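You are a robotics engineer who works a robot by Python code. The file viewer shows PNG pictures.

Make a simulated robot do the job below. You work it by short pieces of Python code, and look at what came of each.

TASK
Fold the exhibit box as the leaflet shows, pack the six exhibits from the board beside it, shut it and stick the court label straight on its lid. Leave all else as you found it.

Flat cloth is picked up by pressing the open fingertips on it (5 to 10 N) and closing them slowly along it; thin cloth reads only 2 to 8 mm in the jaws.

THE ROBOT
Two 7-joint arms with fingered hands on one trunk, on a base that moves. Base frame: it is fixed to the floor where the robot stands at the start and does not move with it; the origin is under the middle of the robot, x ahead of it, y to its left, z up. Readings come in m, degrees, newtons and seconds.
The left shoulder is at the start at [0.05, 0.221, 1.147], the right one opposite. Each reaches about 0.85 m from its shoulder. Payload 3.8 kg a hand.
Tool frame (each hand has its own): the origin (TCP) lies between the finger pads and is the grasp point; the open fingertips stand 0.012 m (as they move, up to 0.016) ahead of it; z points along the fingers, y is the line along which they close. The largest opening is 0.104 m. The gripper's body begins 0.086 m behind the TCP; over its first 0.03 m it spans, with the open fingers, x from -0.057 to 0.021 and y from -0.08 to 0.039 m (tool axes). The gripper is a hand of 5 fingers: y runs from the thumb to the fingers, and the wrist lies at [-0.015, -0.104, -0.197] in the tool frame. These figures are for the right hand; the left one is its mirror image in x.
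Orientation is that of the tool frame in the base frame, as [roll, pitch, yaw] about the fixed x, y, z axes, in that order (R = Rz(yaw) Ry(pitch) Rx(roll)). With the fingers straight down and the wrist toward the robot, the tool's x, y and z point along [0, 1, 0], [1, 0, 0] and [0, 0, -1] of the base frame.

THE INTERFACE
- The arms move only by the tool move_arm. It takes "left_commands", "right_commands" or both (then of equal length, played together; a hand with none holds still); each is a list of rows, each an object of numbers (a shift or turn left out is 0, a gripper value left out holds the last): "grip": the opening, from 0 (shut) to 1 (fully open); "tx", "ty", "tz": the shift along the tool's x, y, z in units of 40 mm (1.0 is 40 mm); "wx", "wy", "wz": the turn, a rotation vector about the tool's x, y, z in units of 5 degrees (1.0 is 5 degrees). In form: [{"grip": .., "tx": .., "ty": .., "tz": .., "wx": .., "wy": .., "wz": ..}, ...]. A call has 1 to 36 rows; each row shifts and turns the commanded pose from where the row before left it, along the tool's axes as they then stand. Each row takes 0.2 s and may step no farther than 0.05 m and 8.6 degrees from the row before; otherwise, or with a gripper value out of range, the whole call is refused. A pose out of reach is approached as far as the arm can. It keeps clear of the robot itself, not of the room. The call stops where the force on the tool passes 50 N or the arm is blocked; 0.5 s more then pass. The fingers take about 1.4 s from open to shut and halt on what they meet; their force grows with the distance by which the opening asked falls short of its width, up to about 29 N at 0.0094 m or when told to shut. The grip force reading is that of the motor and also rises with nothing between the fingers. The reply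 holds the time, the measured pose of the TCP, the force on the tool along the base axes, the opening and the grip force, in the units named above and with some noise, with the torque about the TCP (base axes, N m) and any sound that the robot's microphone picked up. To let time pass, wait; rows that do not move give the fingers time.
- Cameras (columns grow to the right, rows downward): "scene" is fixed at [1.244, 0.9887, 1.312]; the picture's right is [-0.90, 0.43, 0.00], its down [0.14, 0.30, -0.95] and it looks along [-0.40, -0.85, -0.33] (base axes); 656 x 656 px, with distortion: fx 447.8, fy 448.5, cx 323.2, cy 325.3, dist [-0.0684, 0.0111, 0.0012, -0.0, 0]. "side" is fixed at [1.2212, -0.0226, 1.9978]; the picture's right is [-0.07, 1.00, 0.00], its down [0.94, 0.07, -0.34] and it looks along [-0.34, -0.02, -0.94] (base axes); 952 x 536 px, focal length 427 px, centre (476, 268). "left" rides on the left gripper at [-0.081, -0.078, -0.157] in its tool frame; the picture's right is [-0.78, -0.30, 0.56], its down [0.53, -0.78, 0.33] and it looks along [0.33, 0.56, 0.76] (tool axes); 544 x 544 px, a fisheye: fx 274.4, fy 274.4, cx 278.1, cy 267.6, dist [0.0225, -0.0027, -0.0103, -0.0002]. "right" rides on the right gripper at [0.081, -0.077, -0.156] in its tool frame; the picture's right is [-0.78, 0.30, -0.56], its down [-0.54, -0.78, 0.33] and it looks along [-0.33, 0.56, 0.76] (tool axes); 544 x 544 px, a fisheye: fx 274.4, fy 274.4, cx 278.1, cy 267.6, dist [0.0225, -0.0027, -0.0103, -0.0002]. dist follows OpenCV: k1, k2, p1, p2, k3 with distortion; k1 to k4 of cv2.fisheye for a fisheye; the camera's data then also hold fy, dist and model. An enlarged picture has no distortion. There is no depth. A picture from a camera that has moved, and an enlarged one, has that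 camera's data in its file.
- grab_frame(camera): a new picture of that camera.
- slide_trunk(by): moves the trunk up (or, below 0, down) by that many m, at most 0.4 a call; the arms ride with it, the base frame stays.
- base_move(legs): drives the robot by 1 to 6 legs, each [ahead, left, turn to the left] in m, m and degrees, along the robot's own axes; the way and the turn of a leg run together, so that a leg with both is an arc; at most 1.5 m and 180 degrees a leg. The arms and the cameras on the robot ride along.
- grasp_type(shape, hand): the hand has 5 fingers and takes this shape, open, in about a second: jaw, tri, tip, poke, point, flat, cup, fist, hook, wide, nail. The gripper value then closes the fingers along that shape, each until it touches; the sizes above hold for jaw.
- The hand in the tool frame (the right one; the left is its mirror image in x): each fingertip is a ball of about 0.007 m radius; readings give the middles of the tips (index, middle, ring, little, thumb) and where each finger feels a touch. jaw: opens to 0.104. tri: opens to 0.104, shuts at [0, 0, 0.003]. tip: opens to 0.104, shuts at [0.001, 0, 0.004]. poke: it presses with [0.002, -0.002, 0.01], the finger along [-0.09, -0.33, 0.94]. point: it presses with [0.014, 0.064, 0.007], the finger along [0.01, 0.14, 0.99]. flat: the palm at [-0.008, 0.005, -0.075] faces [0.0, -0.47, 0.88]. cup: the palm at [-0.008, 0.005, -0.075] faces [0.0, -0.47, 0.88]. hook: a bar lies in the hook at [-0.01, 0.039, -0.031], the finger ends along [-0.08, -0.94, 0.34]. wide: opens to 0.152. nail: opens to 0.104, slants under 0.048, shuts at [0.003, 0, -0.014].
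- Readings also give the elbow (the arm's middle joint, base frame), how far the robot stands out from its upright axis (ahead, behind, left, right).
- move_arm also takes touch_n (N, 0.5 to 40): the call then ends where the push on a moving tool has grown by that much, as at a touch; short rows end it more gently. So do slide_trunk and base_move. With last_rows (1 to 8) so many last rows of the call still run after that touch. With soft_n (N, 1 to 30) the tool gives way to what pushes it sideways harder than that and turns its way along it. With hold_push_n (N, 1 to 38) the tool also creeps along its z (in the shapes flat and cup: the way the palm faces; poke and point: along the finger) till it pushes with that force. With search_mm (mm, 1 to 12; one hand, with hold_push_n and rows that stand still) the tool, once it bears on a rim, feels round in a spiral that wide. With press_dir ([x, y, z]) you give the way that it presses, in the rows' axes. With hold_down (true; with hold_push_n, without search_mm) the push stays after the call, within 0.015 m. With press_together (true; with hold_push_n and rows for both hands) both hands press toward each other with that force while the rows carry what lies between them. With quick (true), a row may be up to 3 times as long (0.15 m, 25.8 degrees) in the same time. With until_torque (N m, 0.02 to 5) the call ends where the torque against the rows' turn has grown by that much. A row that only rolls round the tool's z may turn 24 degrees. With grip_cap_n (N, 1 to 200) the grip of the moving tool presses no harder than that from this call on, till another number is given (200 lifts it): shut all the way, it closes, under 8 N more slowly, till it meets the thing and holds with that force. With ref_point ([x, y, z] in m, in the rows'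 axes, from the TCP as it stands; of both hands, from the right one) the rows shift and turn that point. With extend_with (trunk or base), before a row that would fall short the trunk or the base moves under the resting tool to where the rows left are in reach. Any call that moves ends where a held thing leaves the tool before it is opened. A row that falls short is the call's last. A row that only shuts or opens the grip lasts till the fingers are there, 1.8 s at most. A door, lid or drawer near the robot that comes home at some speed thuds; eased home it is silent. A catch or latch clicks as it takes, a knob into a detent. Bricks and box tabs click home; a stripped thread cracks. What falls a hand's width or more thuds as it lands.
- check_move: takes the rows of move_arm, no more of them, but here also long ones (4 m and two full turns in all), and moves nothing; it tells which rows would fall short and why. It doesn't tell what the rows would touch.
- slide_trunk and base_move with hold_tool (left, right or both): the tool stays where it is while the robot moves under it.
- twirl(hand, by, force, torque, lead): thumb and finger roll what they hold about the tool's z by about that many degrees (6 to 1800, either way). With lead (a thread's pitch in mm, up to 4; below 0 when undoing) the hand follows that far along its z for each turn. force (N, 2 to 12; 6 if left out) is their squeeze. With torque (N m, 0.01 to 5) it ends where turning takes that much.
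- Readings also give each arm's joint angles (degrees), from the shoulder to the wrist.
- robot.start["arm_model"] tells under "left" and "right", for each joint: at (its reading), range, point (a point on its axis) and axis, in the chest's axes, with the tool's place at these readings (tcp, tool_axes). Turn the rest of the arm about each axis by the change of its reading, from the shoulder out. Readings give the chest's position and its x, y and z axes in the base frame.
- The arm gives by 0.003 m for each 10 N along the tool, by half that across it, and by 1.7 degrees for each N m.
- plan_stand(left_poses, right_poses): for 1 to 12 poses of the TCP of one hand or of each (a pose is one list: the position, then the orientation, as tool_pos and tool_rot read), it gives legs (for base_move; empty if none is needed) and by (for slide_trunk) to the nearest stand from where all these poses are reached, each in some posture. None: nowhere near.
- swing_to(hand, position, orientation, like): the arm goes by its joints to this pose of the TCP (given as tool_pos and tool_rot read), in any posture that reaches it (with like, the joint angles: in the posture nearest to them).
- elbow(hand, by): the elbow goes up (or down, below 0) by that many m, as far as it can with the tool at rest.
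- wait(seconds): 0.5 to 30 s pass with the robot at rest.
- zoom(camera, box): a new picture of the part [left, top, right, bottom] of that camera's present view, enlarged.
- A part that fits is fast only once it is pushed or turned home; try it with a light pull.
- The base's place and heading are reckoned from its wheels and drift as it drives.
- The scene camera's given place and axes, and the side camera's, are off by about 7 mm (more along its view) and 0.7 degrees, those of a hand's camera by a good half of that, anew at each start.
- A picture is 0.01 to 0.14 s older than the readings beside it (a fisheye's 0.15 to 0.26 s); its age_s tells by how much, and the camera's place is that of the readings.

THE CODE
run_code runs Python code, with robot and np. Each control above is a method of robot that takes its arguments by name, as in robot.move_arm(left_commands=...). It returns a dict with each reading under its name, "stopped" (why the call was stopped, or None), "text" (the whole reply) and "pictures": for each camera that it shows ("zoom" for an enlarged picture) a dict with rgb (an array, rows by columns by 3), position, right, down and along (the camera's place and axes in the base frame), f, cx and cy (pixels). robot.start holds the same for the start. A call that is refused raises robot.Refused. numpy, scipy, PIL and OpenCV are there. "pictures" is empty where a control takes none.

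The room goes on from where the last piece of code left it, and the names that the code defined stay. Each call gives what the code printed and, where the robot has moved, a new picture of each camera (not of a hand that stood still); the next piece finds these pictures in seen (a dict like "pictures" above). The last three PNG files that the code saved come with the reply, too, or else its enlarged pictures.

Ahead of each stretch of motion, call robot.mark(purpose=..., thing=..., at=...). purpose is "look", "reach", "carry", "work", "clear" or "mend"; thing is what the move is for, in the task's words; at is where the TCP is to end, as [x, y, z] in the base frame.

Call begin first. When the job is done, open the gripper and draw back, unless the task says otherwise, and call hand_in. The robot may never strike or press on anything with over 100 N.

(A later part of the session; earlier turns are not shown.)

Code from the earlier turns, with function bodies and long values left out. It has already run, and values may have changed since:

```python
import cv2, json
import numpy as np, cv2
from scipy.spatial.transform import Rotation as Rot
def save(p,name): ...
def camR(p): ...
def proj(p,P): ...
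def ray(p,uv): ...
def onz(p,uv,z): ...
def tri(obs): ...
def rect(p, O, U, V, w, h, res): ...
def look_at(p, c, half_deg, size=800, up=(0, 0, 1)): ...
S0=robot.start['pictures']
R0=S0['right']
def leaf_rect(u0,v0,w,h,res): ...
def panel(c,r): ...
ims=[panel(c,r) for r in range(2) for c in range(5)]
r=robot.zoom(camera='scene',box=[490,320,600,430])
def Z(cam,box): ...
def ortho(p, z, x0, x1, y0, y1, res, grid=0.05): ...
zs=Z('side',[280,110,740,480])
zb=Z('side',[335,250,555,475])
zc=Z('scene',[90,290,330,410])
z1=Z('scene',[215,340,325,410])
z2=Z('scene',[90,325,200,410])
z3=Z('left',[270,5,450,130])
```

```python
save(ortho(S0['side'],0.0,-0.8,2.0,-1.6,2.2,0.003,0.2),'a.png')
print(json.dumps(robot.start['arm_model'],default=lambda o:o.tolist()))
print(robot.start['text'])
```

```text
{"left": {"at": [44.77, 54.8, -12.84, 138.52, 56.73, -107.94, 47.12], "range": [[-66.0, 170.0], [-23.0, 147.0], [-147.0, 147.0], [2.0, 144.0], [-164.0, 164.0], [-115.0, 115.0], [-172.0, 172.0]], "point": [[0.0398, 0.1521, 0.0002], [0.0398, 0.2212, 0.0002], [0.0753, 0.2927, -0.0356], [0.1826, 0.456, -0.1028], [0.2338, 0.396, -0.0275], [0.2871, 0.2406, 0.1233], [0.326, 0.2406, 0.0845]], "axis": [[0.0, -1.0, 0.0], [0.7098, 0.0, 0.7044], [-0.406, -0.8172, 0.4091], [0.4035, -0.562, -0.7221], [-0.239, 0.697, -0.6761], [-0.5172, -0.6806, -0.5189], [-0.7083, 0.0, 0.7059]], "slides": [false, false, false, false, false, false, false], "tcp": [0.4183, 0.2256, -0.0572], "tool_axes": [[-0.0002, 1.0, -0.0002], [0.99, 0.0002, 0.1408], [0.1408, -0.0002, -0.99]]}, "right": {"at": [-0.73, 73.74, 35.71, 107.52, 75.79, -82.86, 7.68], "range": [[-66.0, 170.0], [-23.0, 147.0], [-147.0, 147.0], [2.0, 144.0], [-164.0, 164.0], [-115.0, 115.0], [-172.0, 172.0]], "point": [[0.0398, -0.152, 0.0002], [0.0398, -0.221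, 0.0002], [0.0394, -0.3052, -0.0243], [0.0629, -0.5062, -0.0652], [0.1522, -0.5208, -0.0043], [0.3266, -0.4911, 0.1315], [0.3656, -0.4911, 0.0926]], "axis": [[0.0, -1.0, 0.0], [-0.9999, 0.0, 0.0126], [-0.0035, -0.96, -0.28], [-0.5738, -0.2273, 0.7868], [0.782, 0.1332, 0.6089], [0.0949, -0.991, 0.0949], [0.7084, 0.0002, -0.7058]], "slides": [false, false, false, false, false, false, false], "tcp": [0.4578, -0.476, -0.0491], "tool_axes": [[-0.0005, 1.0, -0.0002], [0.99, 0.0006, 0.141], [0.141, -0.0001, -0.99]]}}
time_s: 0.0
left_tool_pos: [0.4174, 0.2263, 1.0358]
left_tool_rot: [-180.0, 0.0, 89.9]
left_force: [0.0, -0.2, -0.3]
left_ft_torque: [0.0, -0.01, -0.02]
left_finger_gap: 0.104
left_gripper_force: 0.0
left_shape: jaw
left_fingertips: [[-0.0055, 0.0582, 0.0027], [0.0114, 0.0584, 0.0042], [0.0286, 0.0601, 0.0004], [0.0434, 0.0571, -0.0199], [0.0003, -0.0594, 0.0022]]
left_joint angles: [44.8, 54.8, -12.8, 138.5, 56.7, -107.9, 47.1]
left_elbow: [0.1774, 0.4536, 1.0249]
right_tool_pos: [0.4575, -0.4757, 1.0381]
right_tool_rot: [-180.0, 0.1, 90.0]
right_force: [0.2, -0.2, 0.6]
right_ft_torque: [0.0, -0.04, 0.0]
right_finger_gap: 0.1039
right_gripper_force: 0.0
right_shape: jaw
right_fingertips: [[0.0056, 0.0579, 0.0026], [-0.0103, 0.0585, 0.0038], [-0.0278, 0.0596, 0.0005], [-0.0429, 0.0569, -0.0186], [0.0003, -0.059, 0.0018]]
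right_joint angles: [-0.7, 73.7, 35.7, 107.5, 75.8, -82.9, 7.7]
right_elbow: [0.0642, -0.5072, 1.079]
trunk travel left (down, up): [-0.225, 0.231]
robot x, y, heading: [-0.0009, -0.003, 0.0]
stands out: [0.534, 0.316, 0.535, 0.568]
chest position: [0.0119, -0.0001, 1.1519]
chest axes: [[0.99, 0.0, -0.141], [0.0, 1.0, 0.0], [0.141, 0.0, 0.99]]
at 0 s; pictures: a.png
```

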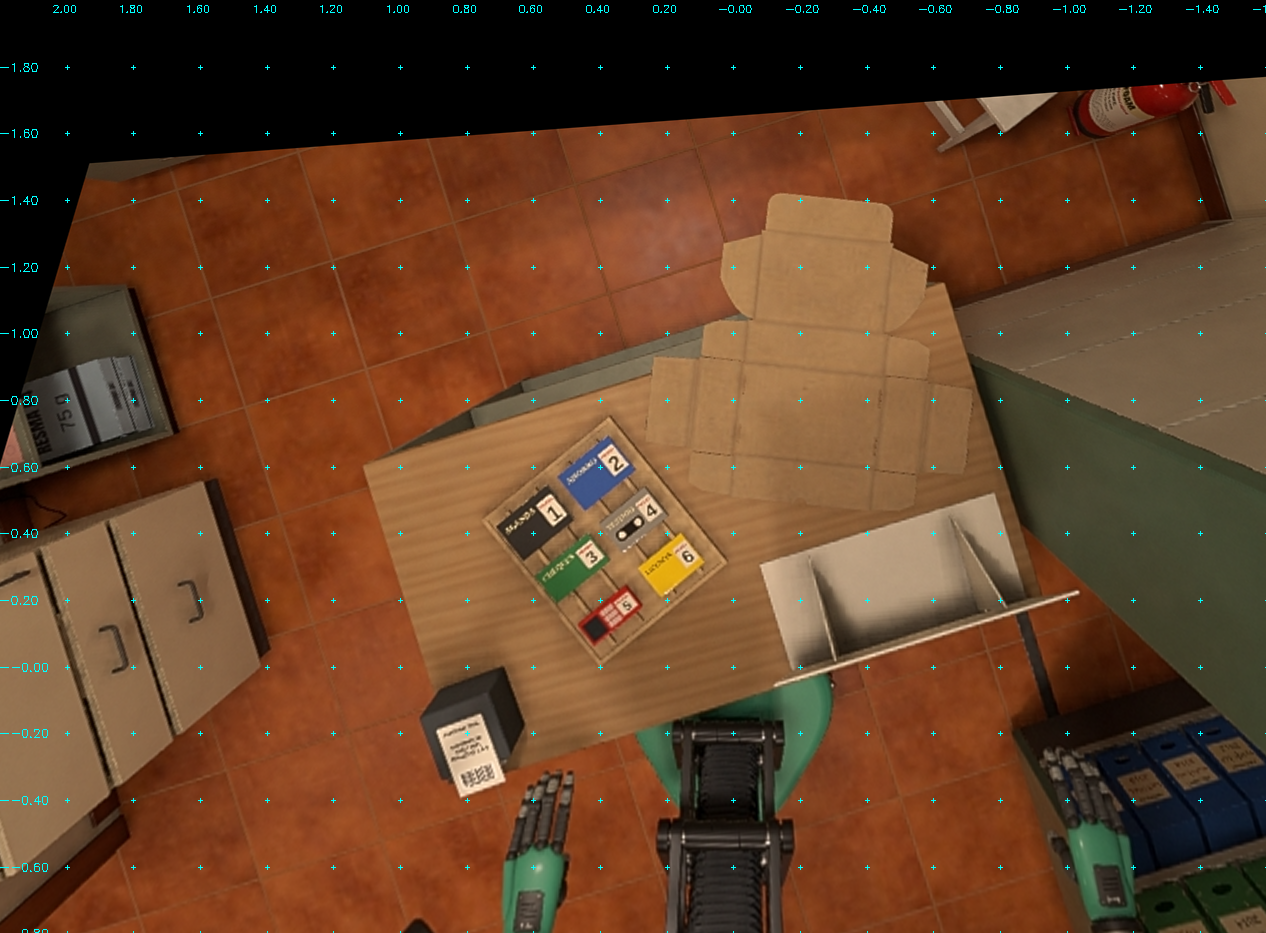

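```python
def mosaic(cam,pref,O,U,V,w,h,res,tile=0.2):
    out=np.zeros((h,w,3),np.uint8); n=int(tile/res)
    O=np.asarray(O,float);U=np.asarray(U,float);V=np.asarray(V,float)
    for j in range(0,h,n):
        for i in range(0,w,n):
            ww=min(n,w-i);hh=min(n,h-j); o=O+U*i*res+V*j*res
            c=proj(pref,[o,o+U*ww*res,o+V*hh*res,o+U*ww*res+V*hh*res])
            H_,W_=pref['rgb'].shape[:2]
            b=[max(0,c[:,0].min()-6),max(0,c[:,1].min()-6),min(W_,c[:,0].max()+6),min(H_,c[:,1].max()+6)]
            if b[2]-b[0]<8 or b[3]-b[1]<8: continue
            out[j:j+hh,i:i+ww]=rect(Z(cam,b),o,U,V,ww,hh,res)
    return out
a=np.radians(-6.0); vv=np.array([np.cos(a),np.sin(a),0]); uu=np.array([np.sin(a),-np.cos(a),0])
C=np.array([0.955,-0.135,0.85])
im=mosaic('side',S0['side'],C-uu*0.3+vv*0.4,uu,-vv,1200,1160,0.0005)
g=cv2.cvtColor(im,cv2.COLOR_RGB2GRAY).astype(np.float32)
e=np.clip(128+6*(g-cv2.GaussianBlur(g,(0,0),25)),0,255).astype(np.uint8)
save(im,'a.png'); save(e,'b.png'); blank_im=im
print(proj(S0['left'],[[1.244,0.9887,1.312],[1.244,0.9887,0.7]]))
save(Z('left',[0,100,140,280]),'c.png')
```

```text
[[ 18.11417859 190.90445246]
 [137.64253181 248.34850259]]
at 0 s; pictures: a.png, b.png, c.png
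```

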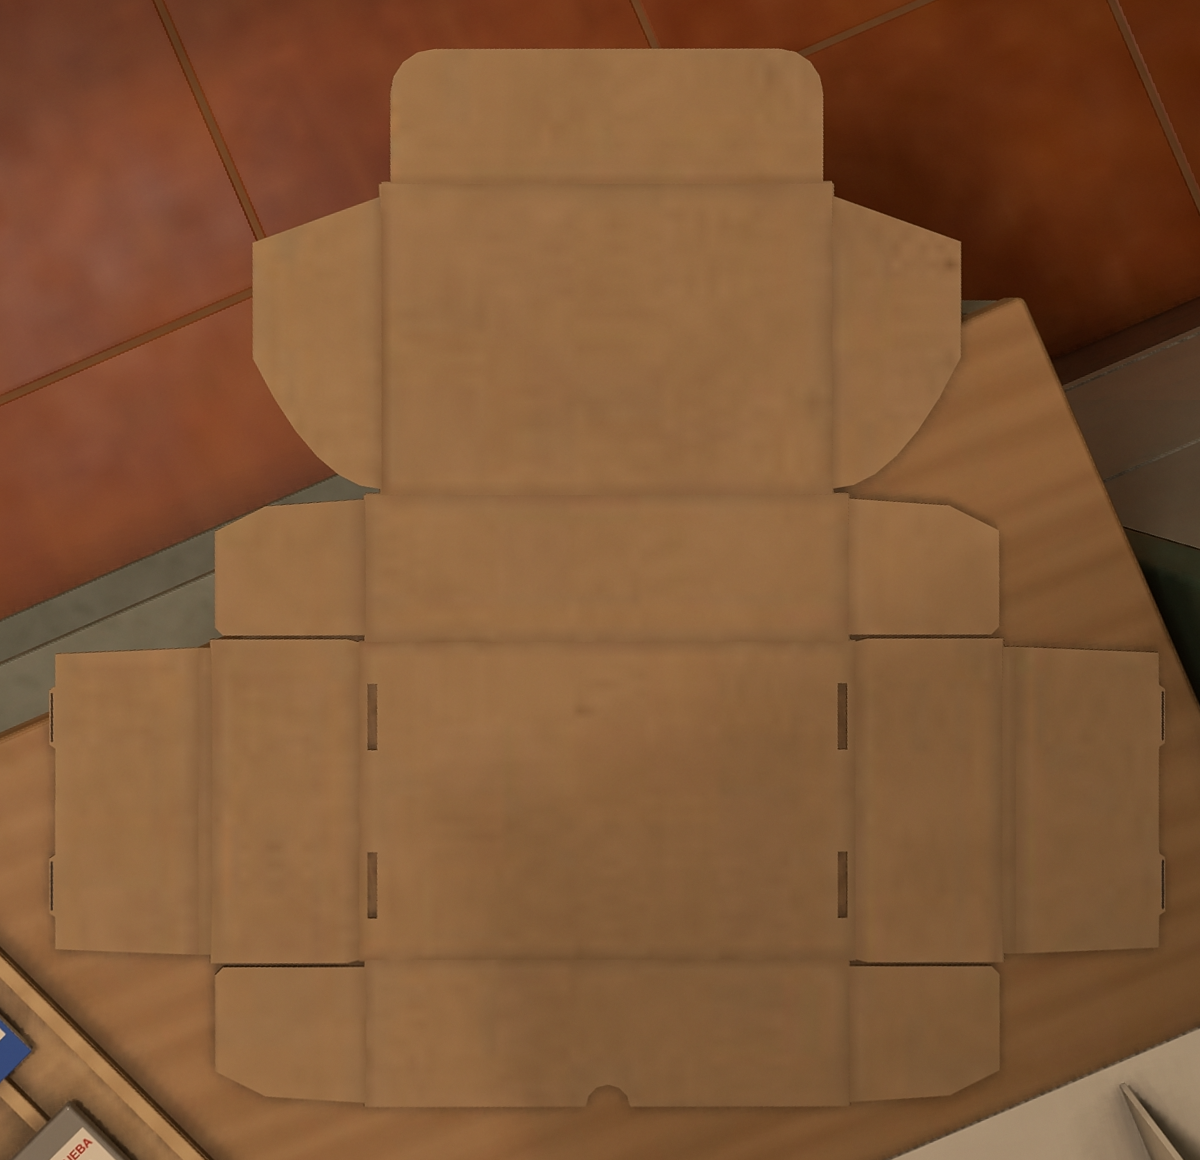

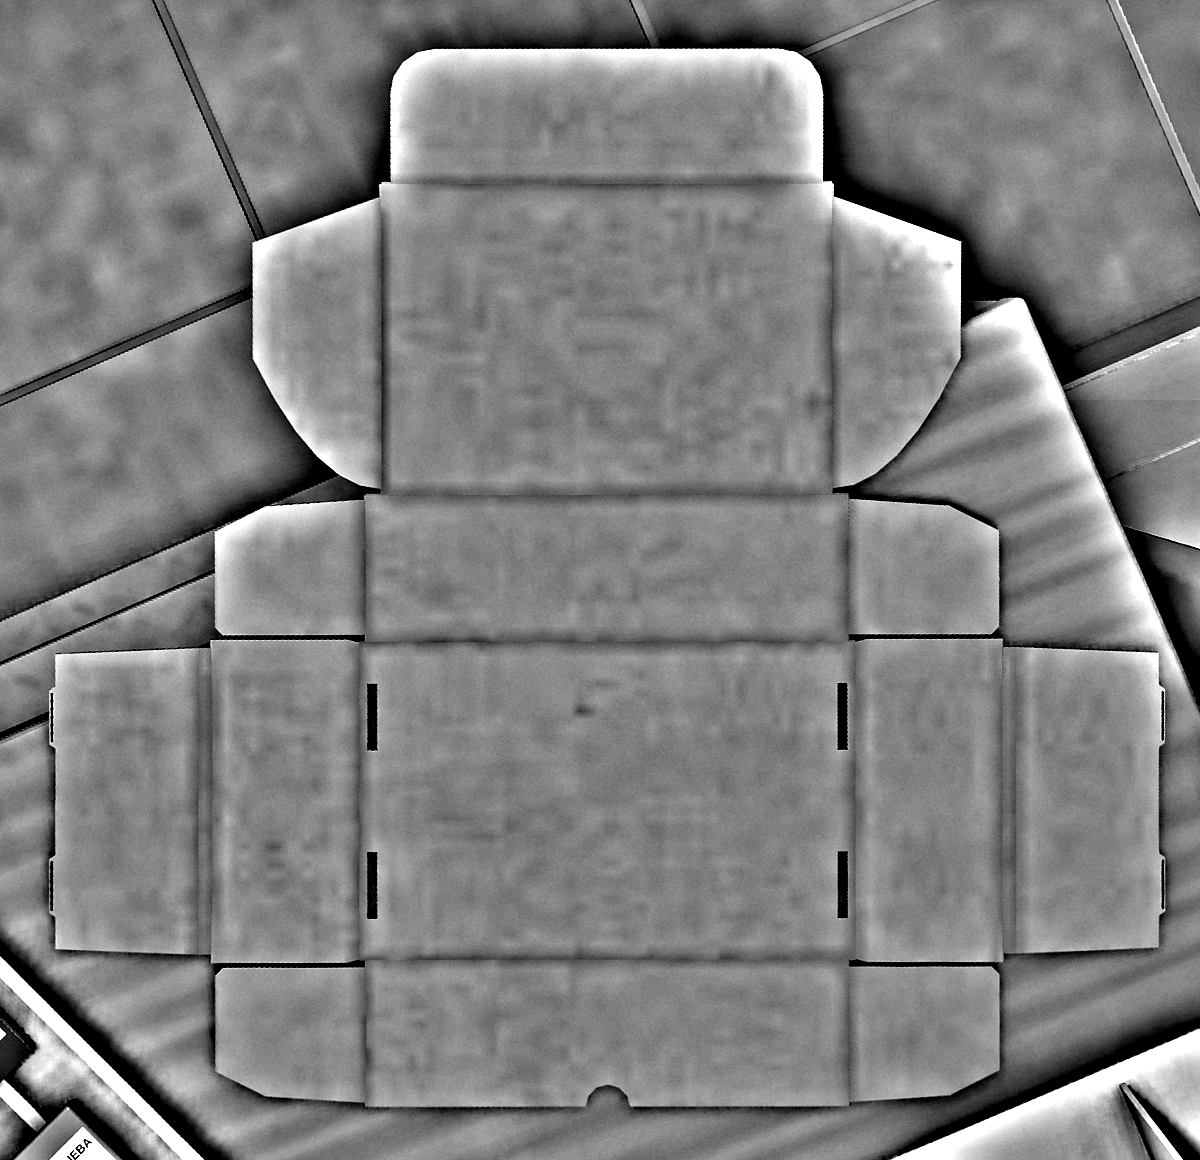

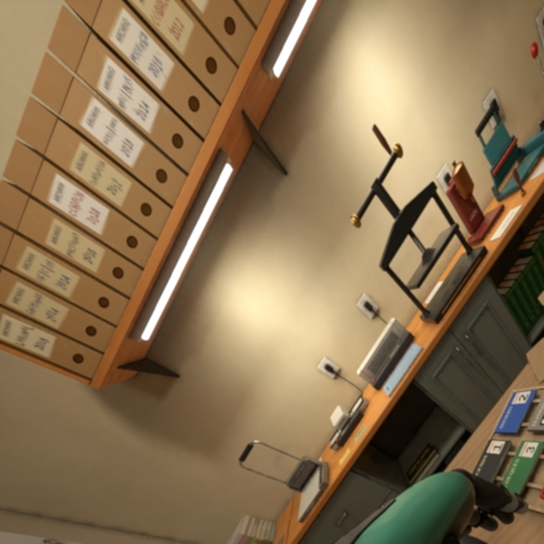

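```python
L0=S0['left']
print('red press',tri([(L0,(232,15)),(R0,(309,12))]))
print('stool leg',onz(S0['side'],(329,496),0),onz(S0['scene'],(76,539),0))
print('stool top',tri([(S0['side'],(279,507)),(S0['scene'],(60,424))]))
print('shelf corner floor',onz(S0['scene'],(172,478),0), 'wall',onz(S0['scene'],(125,430),0))
zc2=Z('scene',[140,20,300,340]); save(zc2,'a.png')
kin=r'''
AM=robot.start['arm_model']
def fk_all(h,q):
    m=AM[h]; T=np.eye(4); Ts=[]
    for i in range(7):
        a=np.array(m['axis'][i],float);a/=np.linalg.norm(a);p=np.array(m['point'][i])
        R=Rot.from_rotvec(a*np.radians(q[i]-m['at'][i])).as_matrix()
        A=np.eye(4);A[:3,:3]=R;A[:3,3]=p-R@p; T=T@A; Ts.append(T)
    E=np.eye(4);E[:3,:3]=Rot.from_matrix(np.array(m['tool_axes']).T).as_matrix();E[:3,3]=m['tcp']
    pts=[Ts[i][:3,:3]@np.array(m['point'][i])+Ts[i][:3,3] for i in range(7)]
    axs=[Ts[i][:3,:3]@np.array(m['axis'][i]) for i in range(7)]
    return T@E,np.array(pts),np.array(axs)
def ik(h,Tc,q0,it=150,qn=None):
    lo,hi=np.array(AM[h]['range']).T; q=np.array(q0,float)
    for k in range(it):
        T,P,A=fk_all(h,q)
        e=np.r_[Tc[:3,3]-T[:3,3],0.2*Rot.from_matrix(Tc[:3,:3]@T[:3,:3].T).as_rotvec()]
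        if np.linalg.norm(e)<2e-5: break
        J=np.vstack([np.cross(A,T[:3,3]-P).T,0.2*A.T])
        w=np.ones(7)
        for _ in range(3):
            Jw=J*w; dq=w*(Jw.T@np.linalg.solve(Jw@Jw.T+1e-4*np.eye(6),e))
            bad=((q<=lo+1e-6)&(dq<0))|((q>=hi-1e-6)&(dq>0))
            if not bad.any(): break
            w[bad]=0
        dq=np.degrees(dq); s=max(1,np.abs(dq).max()/12); q=np.clip(q+dq/s,lo,hi)
    return q,np.linalg.norm(e)
'''
open('kin.py','w').write(kin); exec(kin)
for h in ['left','right']:
    T,P,A=fk_all(h,AM[h]['at']); print(h,np.linalg.norm(P[3]-P[1]),np.linalg.norm(P[5]-P[3]))
    for q4 in [2,10,20,30]:
        q=list(AM[h]['at']);q[3]=q4;T,P,A=fk_all(h,q);print(q4,np.linalg.norm(P[5]-P[1]))
print(robot.plan_stand(left_poses=[[0.96,-0.18,0.86,180,0,-90]],right_poses=[[0.82,-0.1,0.86,180,0,-90]]))
```

```text
red press (array([ 2.3950337 , -0.08259965,  0.92906591]), array([0.02, 0.02]))
stool leg [ 1.55550428e+00 -6.12955206e-01 -2.22044605e-16] [ 1.54663815 -0.5893457   0.        ]
stool top (array([ 1.51476363, -0.62177359,  0.48085499]), array([0.0022, 0.0022]))
shelf corner floor [ 1.15399856 -0.81737437  0.        ] wall [ 1.33254851 -1.33810618  0.        ]
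left 0.2934823333694892 0.3293001973883405
2 0.6208949775279394
10 0.6227616944119139
20 0.620842954682431
30 0.6142150811574503
right 0.2935128787634369 0.32932748139200285
2 0.6209528019150996
10 0.6228195376126435
20 0.620900421561866
30 0.6142717302560007
{'stopped': None, 'text': 'legs: None\nby: None', 'legs': None, 'by': None, 'pictures': {}}
at 0 s; pictures: scene, side, a.png
```

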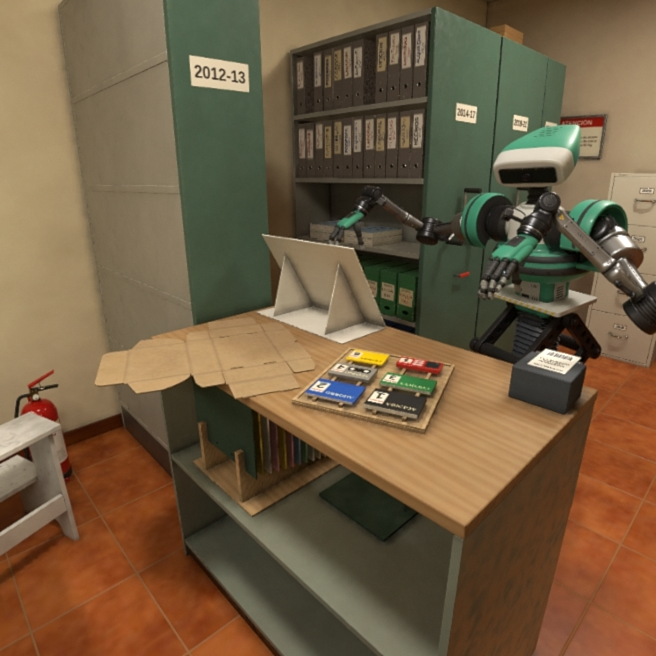

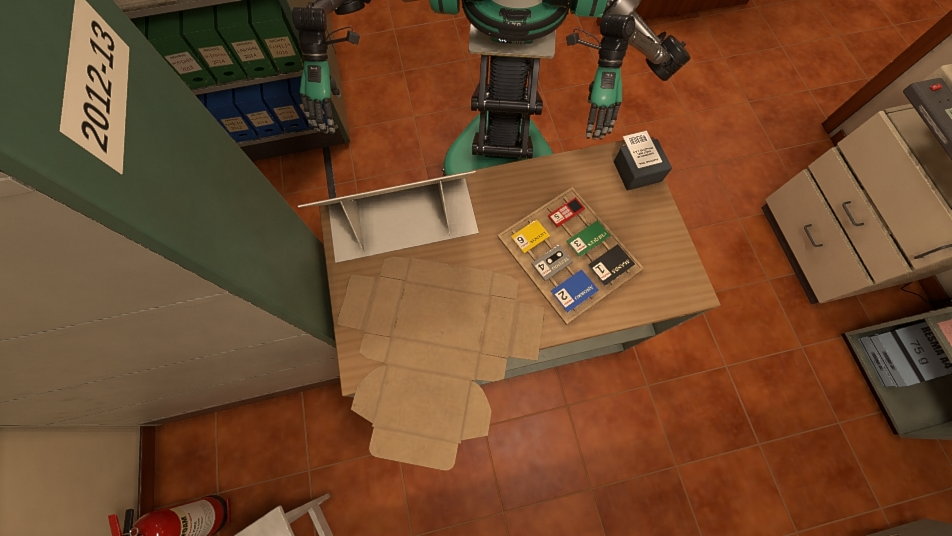

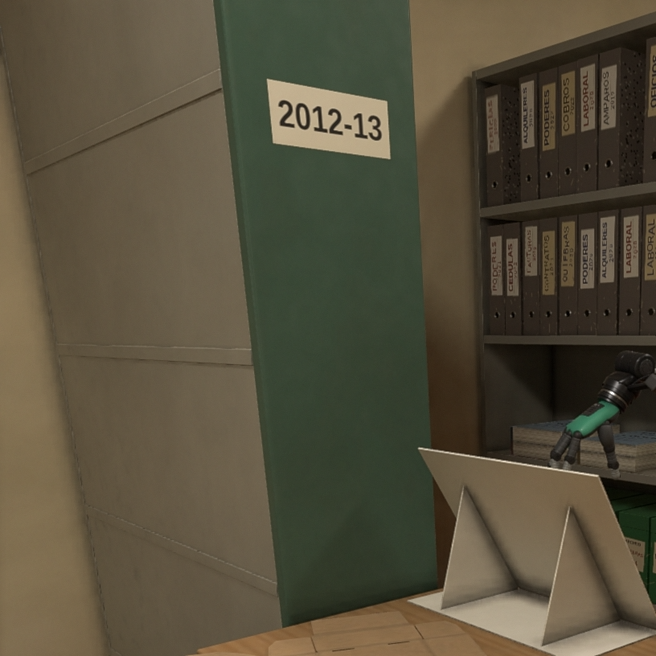

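```python
# table frame: origin = far-right corner as seen from start; X into the table, Y to the left of a robot on the far side
pA=onz(S0['side'],(719.5,304),0.85); pB=onz(S0['side'],(342,396),0.85)
eY=(pB-pA);eY/=np.linalg.norm(eY); eX=np.cross(eY,[0,0,1]); print(pA,pB,eX,eY,np.degrees(np.arctan2(eX[1],eX[0])))
O=pB+eX*0.65+eY*0.1
im=mosaic('side',S0['side'],O,-eY,-eX,1250,950,0.001,tile=0.35)
for x in np.arange(-0.2,0.61,0.1):
    for y in np.arange(-1.1,0.01,0.1):
        cv2.drawMarker(im,(int(round((0.1-y)*1000)),int(round((0.65-x)*1000))),(0,255,255),0,6,1)
    cv2.putText(im,f'{x:.1f}',(5,int((0.65-x)*1000)),0,0.5,(0,255,255),1)
for y in np.arange(-1.1,0.01,0.1): cv2.putText(im,f'{y:.1f}',(int((0.1-y)*1000)-15,15),0,0.5,(0,255,255),1)
save(im,'a.png')
im2=mosaic('scene',S0['scene'],O,-eY,-eX,1250,950,0.001,tile=0.35); save(im2,'b.png')
im_side_T=im; im_scene_T=im2; O_T=O
```

```text
[0.86457063 0.6284548  0.85      ] [ 1.18348888 -0.37197813  0.85      ] [-0.9527609  -0.30372135  0.        ] [ 0.30372135 -0.9527609   0.        ] -162.31874605699483
at 0 s; pictures: a.png, b.png
```

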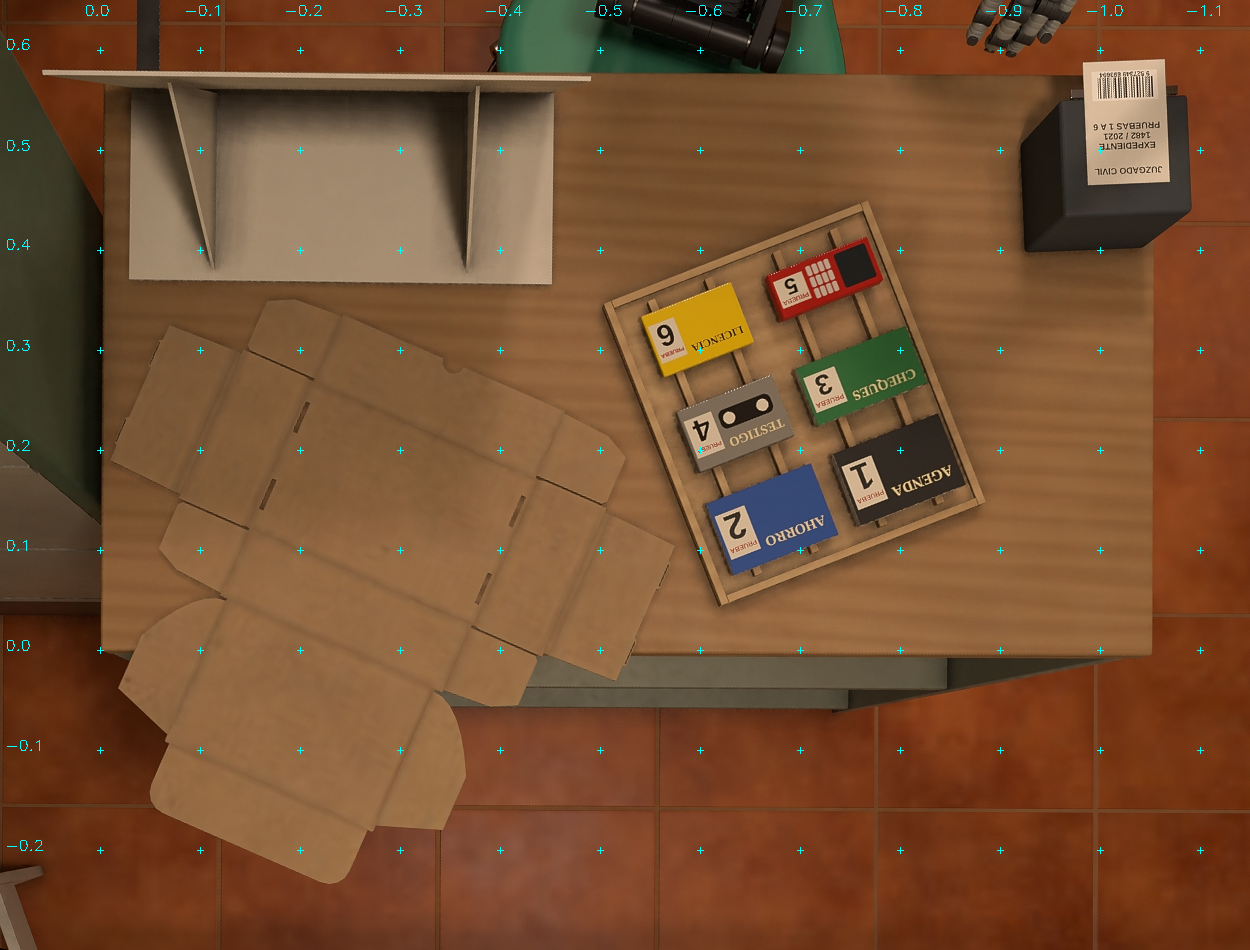

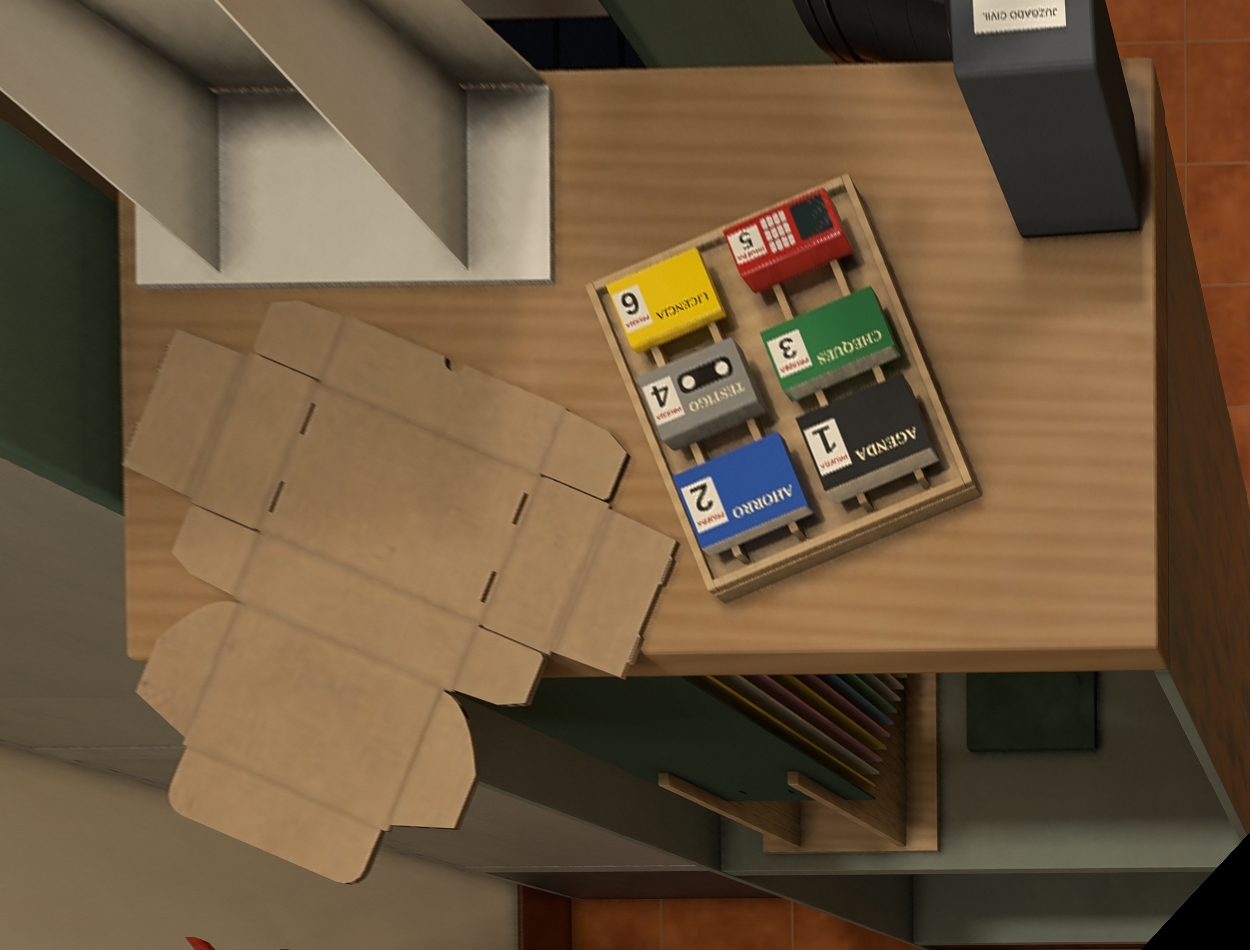

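```python
TO=pB.copy(); TO[2]=0; TR=np.array([eX,eY,[0,0,1]]).T   # table frame -> base frame
def t2b(p): return TO+TR@np.asarray(p,float)
def b2t(p): return TR.T@(np.asarray(p,float)-TO)
TH=np.degrees(np.arctan2(eX[1],eX[0]))
def leg(p0,p1):
    th=np.radians((p1[2]-p0[2]+180)%360-180); a=np.radians(p0[2])
    d=np.array([[np.cos(a),np.sin(a)],[-np.sin(a),np.cos(a)]])@(np.array(p1[:2])-p0[:2])
    if abs(th)<1e-6: return [float(d[0]),float(d[1]),0.]
    Vm=np.array([[np.sin(th),-(1-np.cos(th))],[1-np.cos(th),np.sin(th)]])/th
    v=np.linalg.solve(Vm,d); return [float(v[0]),float(v[1]),float(np.degrees(th))]
p0=b2t([-0.001,-0.003,0]); way=[[p0[0],p0[1],-TH],[1.05,-1.12,-TH],[0.55,-1.53,90],[0.03,-1.53,90],[-0.47,-1.03,0]]
legs=[leg(way[i],way[i+1]) for i in range(4)]; print(np.round(legs,3))
robot.mark(purpose='reach',thing='exhibit box',at=[0.96,-0.135,1.03])
r=robot.base_move(legs=legs[:2]); print(r['text'])
x=r['robot x, y, heading']; print(b2t([x[0],x[1],0]),x[2]-TH)
```

```text
[[-1.5600e-01  3.7900e-01  0.0000e+00]
 [-3.9000e-02  6.9100e-01 -7.2319e+01]
 [-0.0000e+00  5.2000e-01  0.0000e+00]
 [ 0.0000e+00  7.8500e-01 -9.0000e+01]]
time_s: 7.0
left_tool_pos: [0.5326, 0.5791, 1.0358]
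left_tool_rot: [-179.9, 0.0, 15.0]
left_force: [-0.2, 0.3, -0.9]
left_ft_torque: [0.01, -0.04, 0.0]
left_finger_gap: 0.104
left_gripper_force: 0.0
left_shape: jaw
left_fingertips: [[-0.0055, 0.0582, 0.0027], [0.0114, 0.0584, 0.0042], [0.0286, 0.0601, 0.0004], [0.0434, 0.0571, -0.0199], [0.0003, -0.0594, 0.0022]]
left_joint angles: [44.8, 54.8, -12.8, 138.5, 56.8, -108.0, 47.1]
left_elbow: [0.6945, 0.8729, 1.0222]
right_tool_pos: [-0.1356, 0.3576, 1.0385]
right_tool_rot: [-179.9, -0.2, 15.0]
right_force: [0.3, -0.7, -0.5]
right_ft_torque: [-0.02, -0.03, -0.03]
right_finger_gap: 0.1039
right_gripper_force: 0.0
right_shape: jaw
right_fingertips: [[0.0056, 0.0579, 0.0026], [-0.0103, 0.0585, 0.0038], [-0.0278, 0.0596, 0.0005], [-0.0429, 0.0569, -0.0186], [0.0003, -0.059, 0.0018]]
right_joint angles: [-0.7, 73.7, 35.7, 107.5, 75.8, -82.9, 7.7]
right_elbow: [-0.2655, 0.7301, 1.0785]
trunk travel left (down, up): [-0.225, 0.231]
robot x, y, heading: [0.2059, 0.924, -74.8]
stands out: [0.534, 0.381, 0.534, 0.569]
chest position: [0.2088, 0.9134, 1.1519]
chest axes: [[0.258, -0.9558, -0.1413], [0.9655, 0.2604, 0.0011], [0.0358, -0.1367, 0.99]]
cut short: leg 2
[ 0.53779224 -1.53167191  0.        ] 87.51874605699483
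at 7 s; pictures: scene, right, left, side
```

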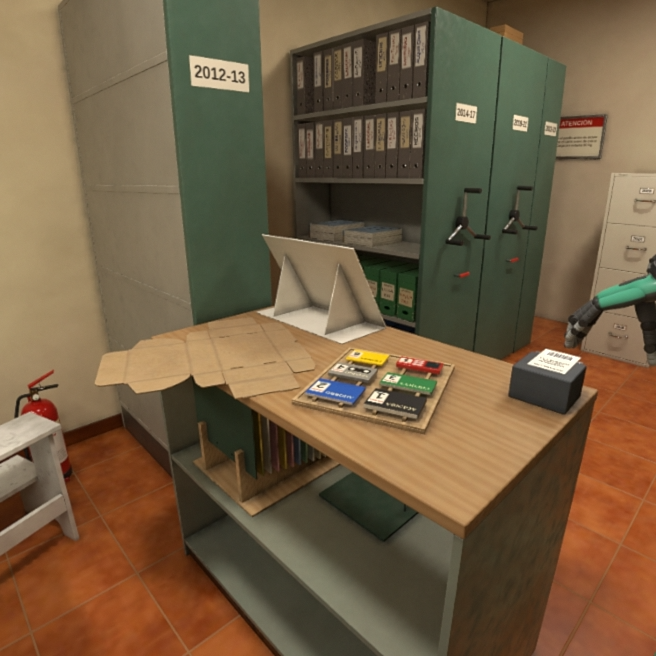

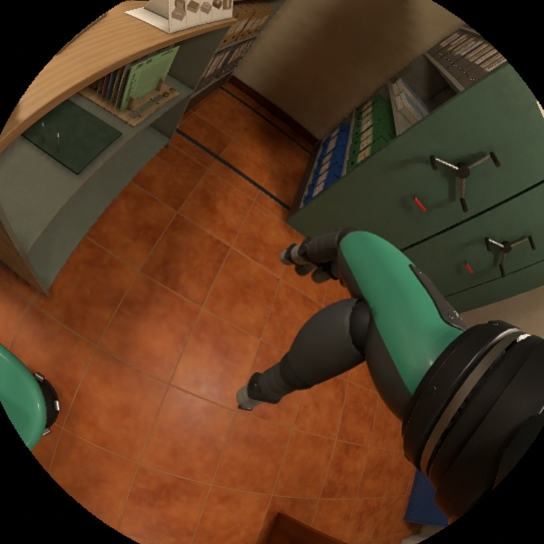

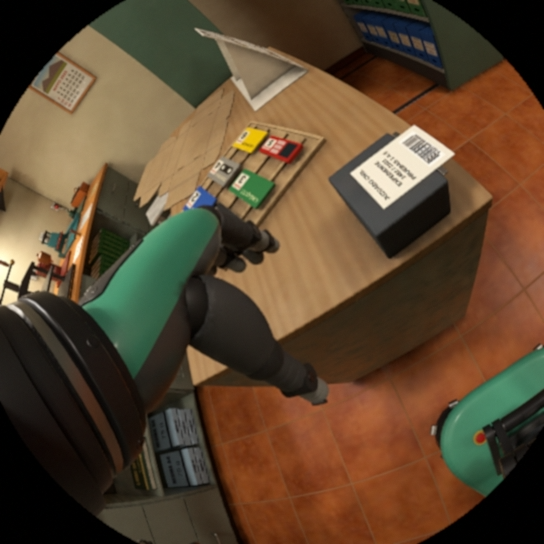

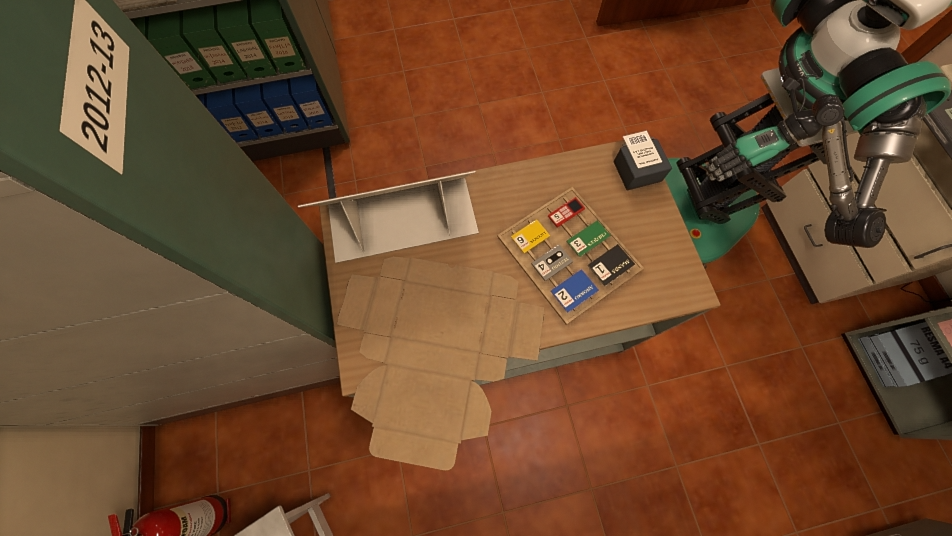

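```python
print(r['stopped'], r.get('cut short'))
S1=dict(seen); r1=r
def pose(r,h):
    T=np.eye(4);T[:3,:3]=Rot.from_euler('xyz',r[h+'_tool_rot'],degrees=True).as_matrix();T[:3,3]=r[h+'_tool_pos'];return T
def tips(r,h):
    T=pose(r,h);return np.array(r[h+'_fingertips'])@T[:3,:3].T+T[:3,3]
def draw(p,P,col=(0,255,255),img=None):
    im=(p['rgb'] if img is None else img).copy()
    for u in proj(p,P): cv2.drawMarker(im,(int(round(u[0])),int(round(u[1]))),col,0,9,1)
    return im
z=Z('scene',[545,245,656,356]); save(draw(z,tips(r,'left')),'a.png')
z=Z('side',[660,90,900,260]); save(draw(z,tips(r,'left')),'b.png')
zl1=Z('left',[320,110,470,260]); save(zl1,'c.png')
```

```text
None leg 2
at 7 s; pictures: a.png, b.png, c.png
```

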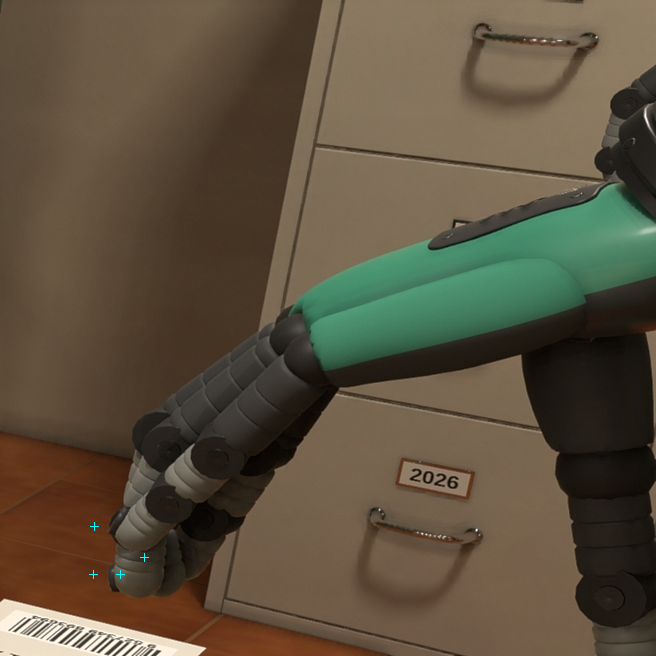

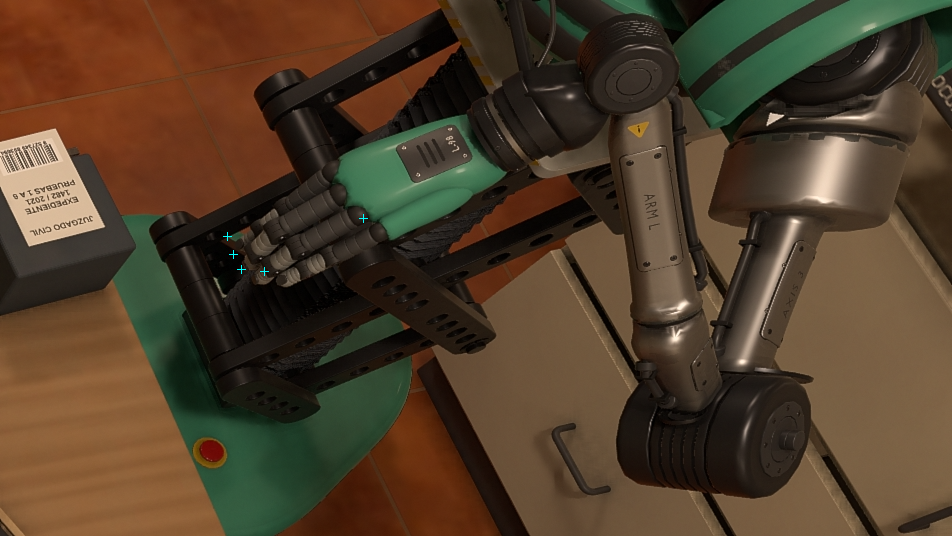

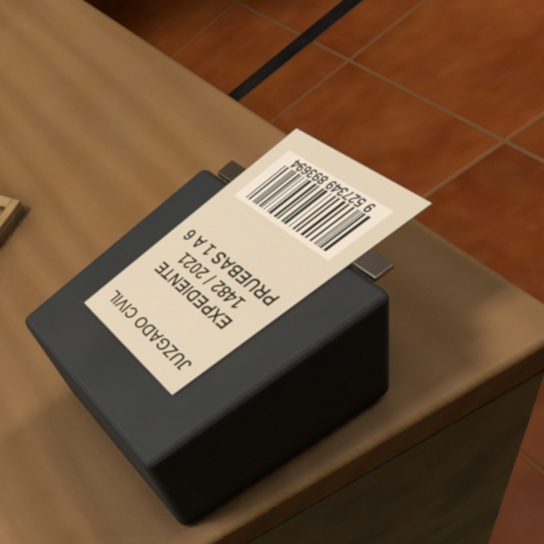

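```python
def where(r):
    x=r['robot x, y, heading']; p=b2t([x[0],x[1],0]); return [p[0],p[1],(x[2]-TH+180)%360-180]
way=[where(r),[0.04,-1.52,90],[-0.46,-1.02,0]]
legs=[leg(way[i],way[i+1]) for i in range(2)]; print(np.round(legs,3))
r=robot.base_move(legs=legs); print(r['stopped'],r.get('cut short'),where(r),r['stands out'],r['time_s'])
```

```text
[[ 1.000e-03  4.980e-01  2.481e+00]
 [ 0.000e+00  7.850e-01 -9.000e+01]]
None leg 2 [np.float64(-0.48677548748395005), np.float64(-0.9958784124375564), np.float64(-2.4812539430051856)] [0.534, 0.366, 0.534, 0.569] 14.6
at 15 s; pictures: scene, right, left, side
```

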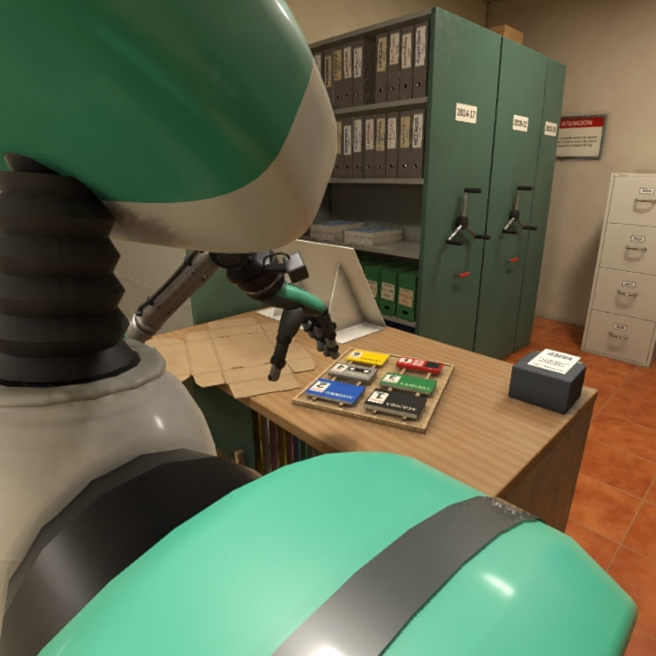

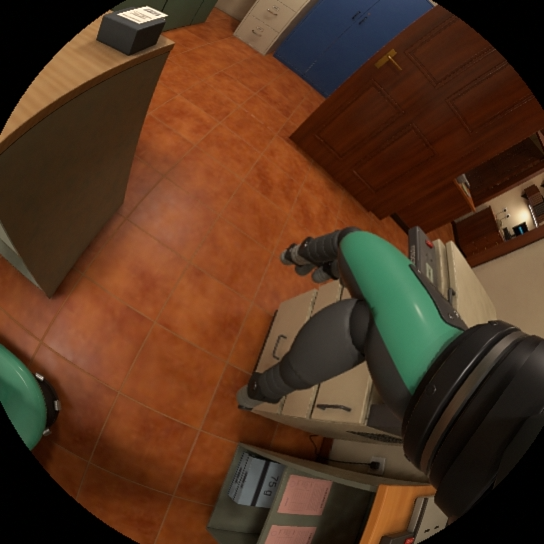

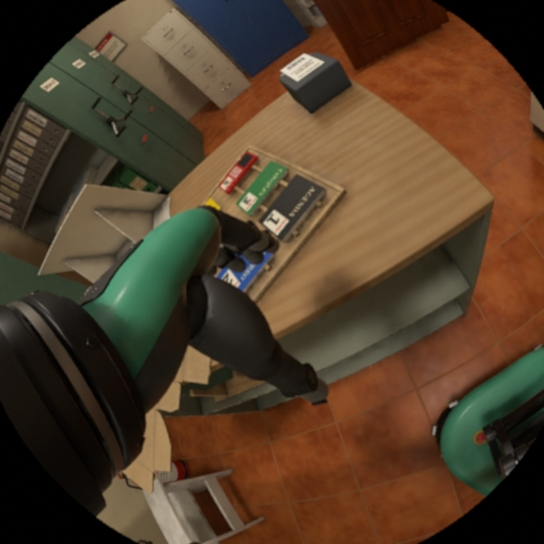

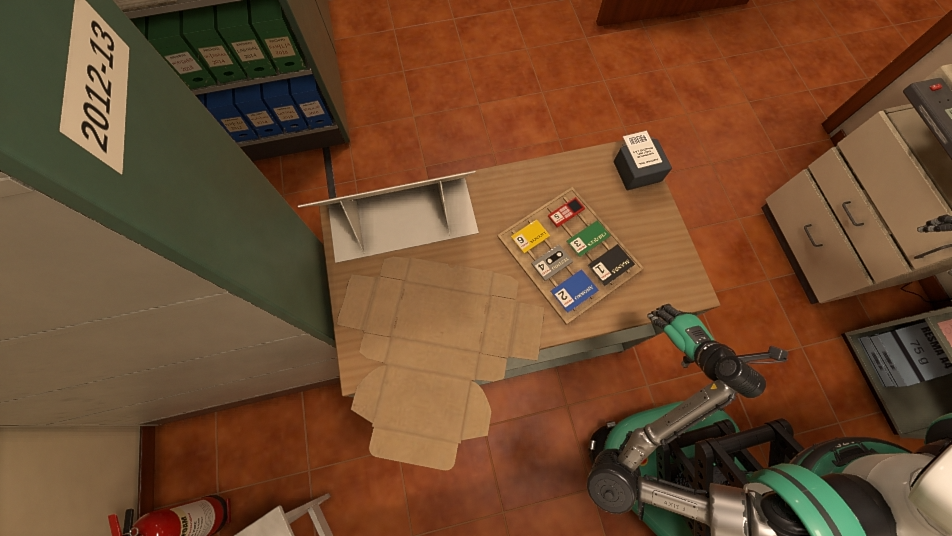

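```python
S2=dict(seen); r2=r
for uv in [(232,471),(263,519)]: print('stool',b2t(onz(S2['left'],uv,0)))
print('stool top',b2t(onz(S2['left'],(154,478),0.48)))
print('table corner floor',b2t(onz(S2['left'],(465,316),0)),b2t(onz(S2['right'],(50,297),0)))
print('table corner top',b2t(onz(S2['left'],(494,201),0.85)))
for uv in [(589,455),(600,425),(660,405),(640,520)]: print('base',b2t(onz(S2['side'],uv,0.15)))
z=Z('scene',[225,235,365,395]); save(draw(z,tips(r,'left')),'a.png'); zs2=z
z=Z('side',[630,290,810,420]); save(draw(z,tips(r,'left')),'b.png'); zt2=z
zl2=Z('left',[190,135,355,300]); save(zl2,'c.png')
```

```text
stool [-0.19543235  0.37087258  0.        ]
stool [-0.51726908  0.27513952  0.        ]
stool top [-0.1447898   0.40920491  0.48      ]
table corner floor [-0.0045502  -1.04544221  0.        ] [ 0.00108589 -1.04775335  0.        ]
table corner top [-0.006395   -1.04938816  0.85      ]
base [-0.3665475  -0.72937685  0.15      ]
base [-0.27050816 -0.80868906  0.15      ]
base [-0.25470072 -1.07478329  0.15      ]
base [-0.62705069 -0.84497482  0.15      ]
at 15 s; pictures: a.png, b.png, c.png
```

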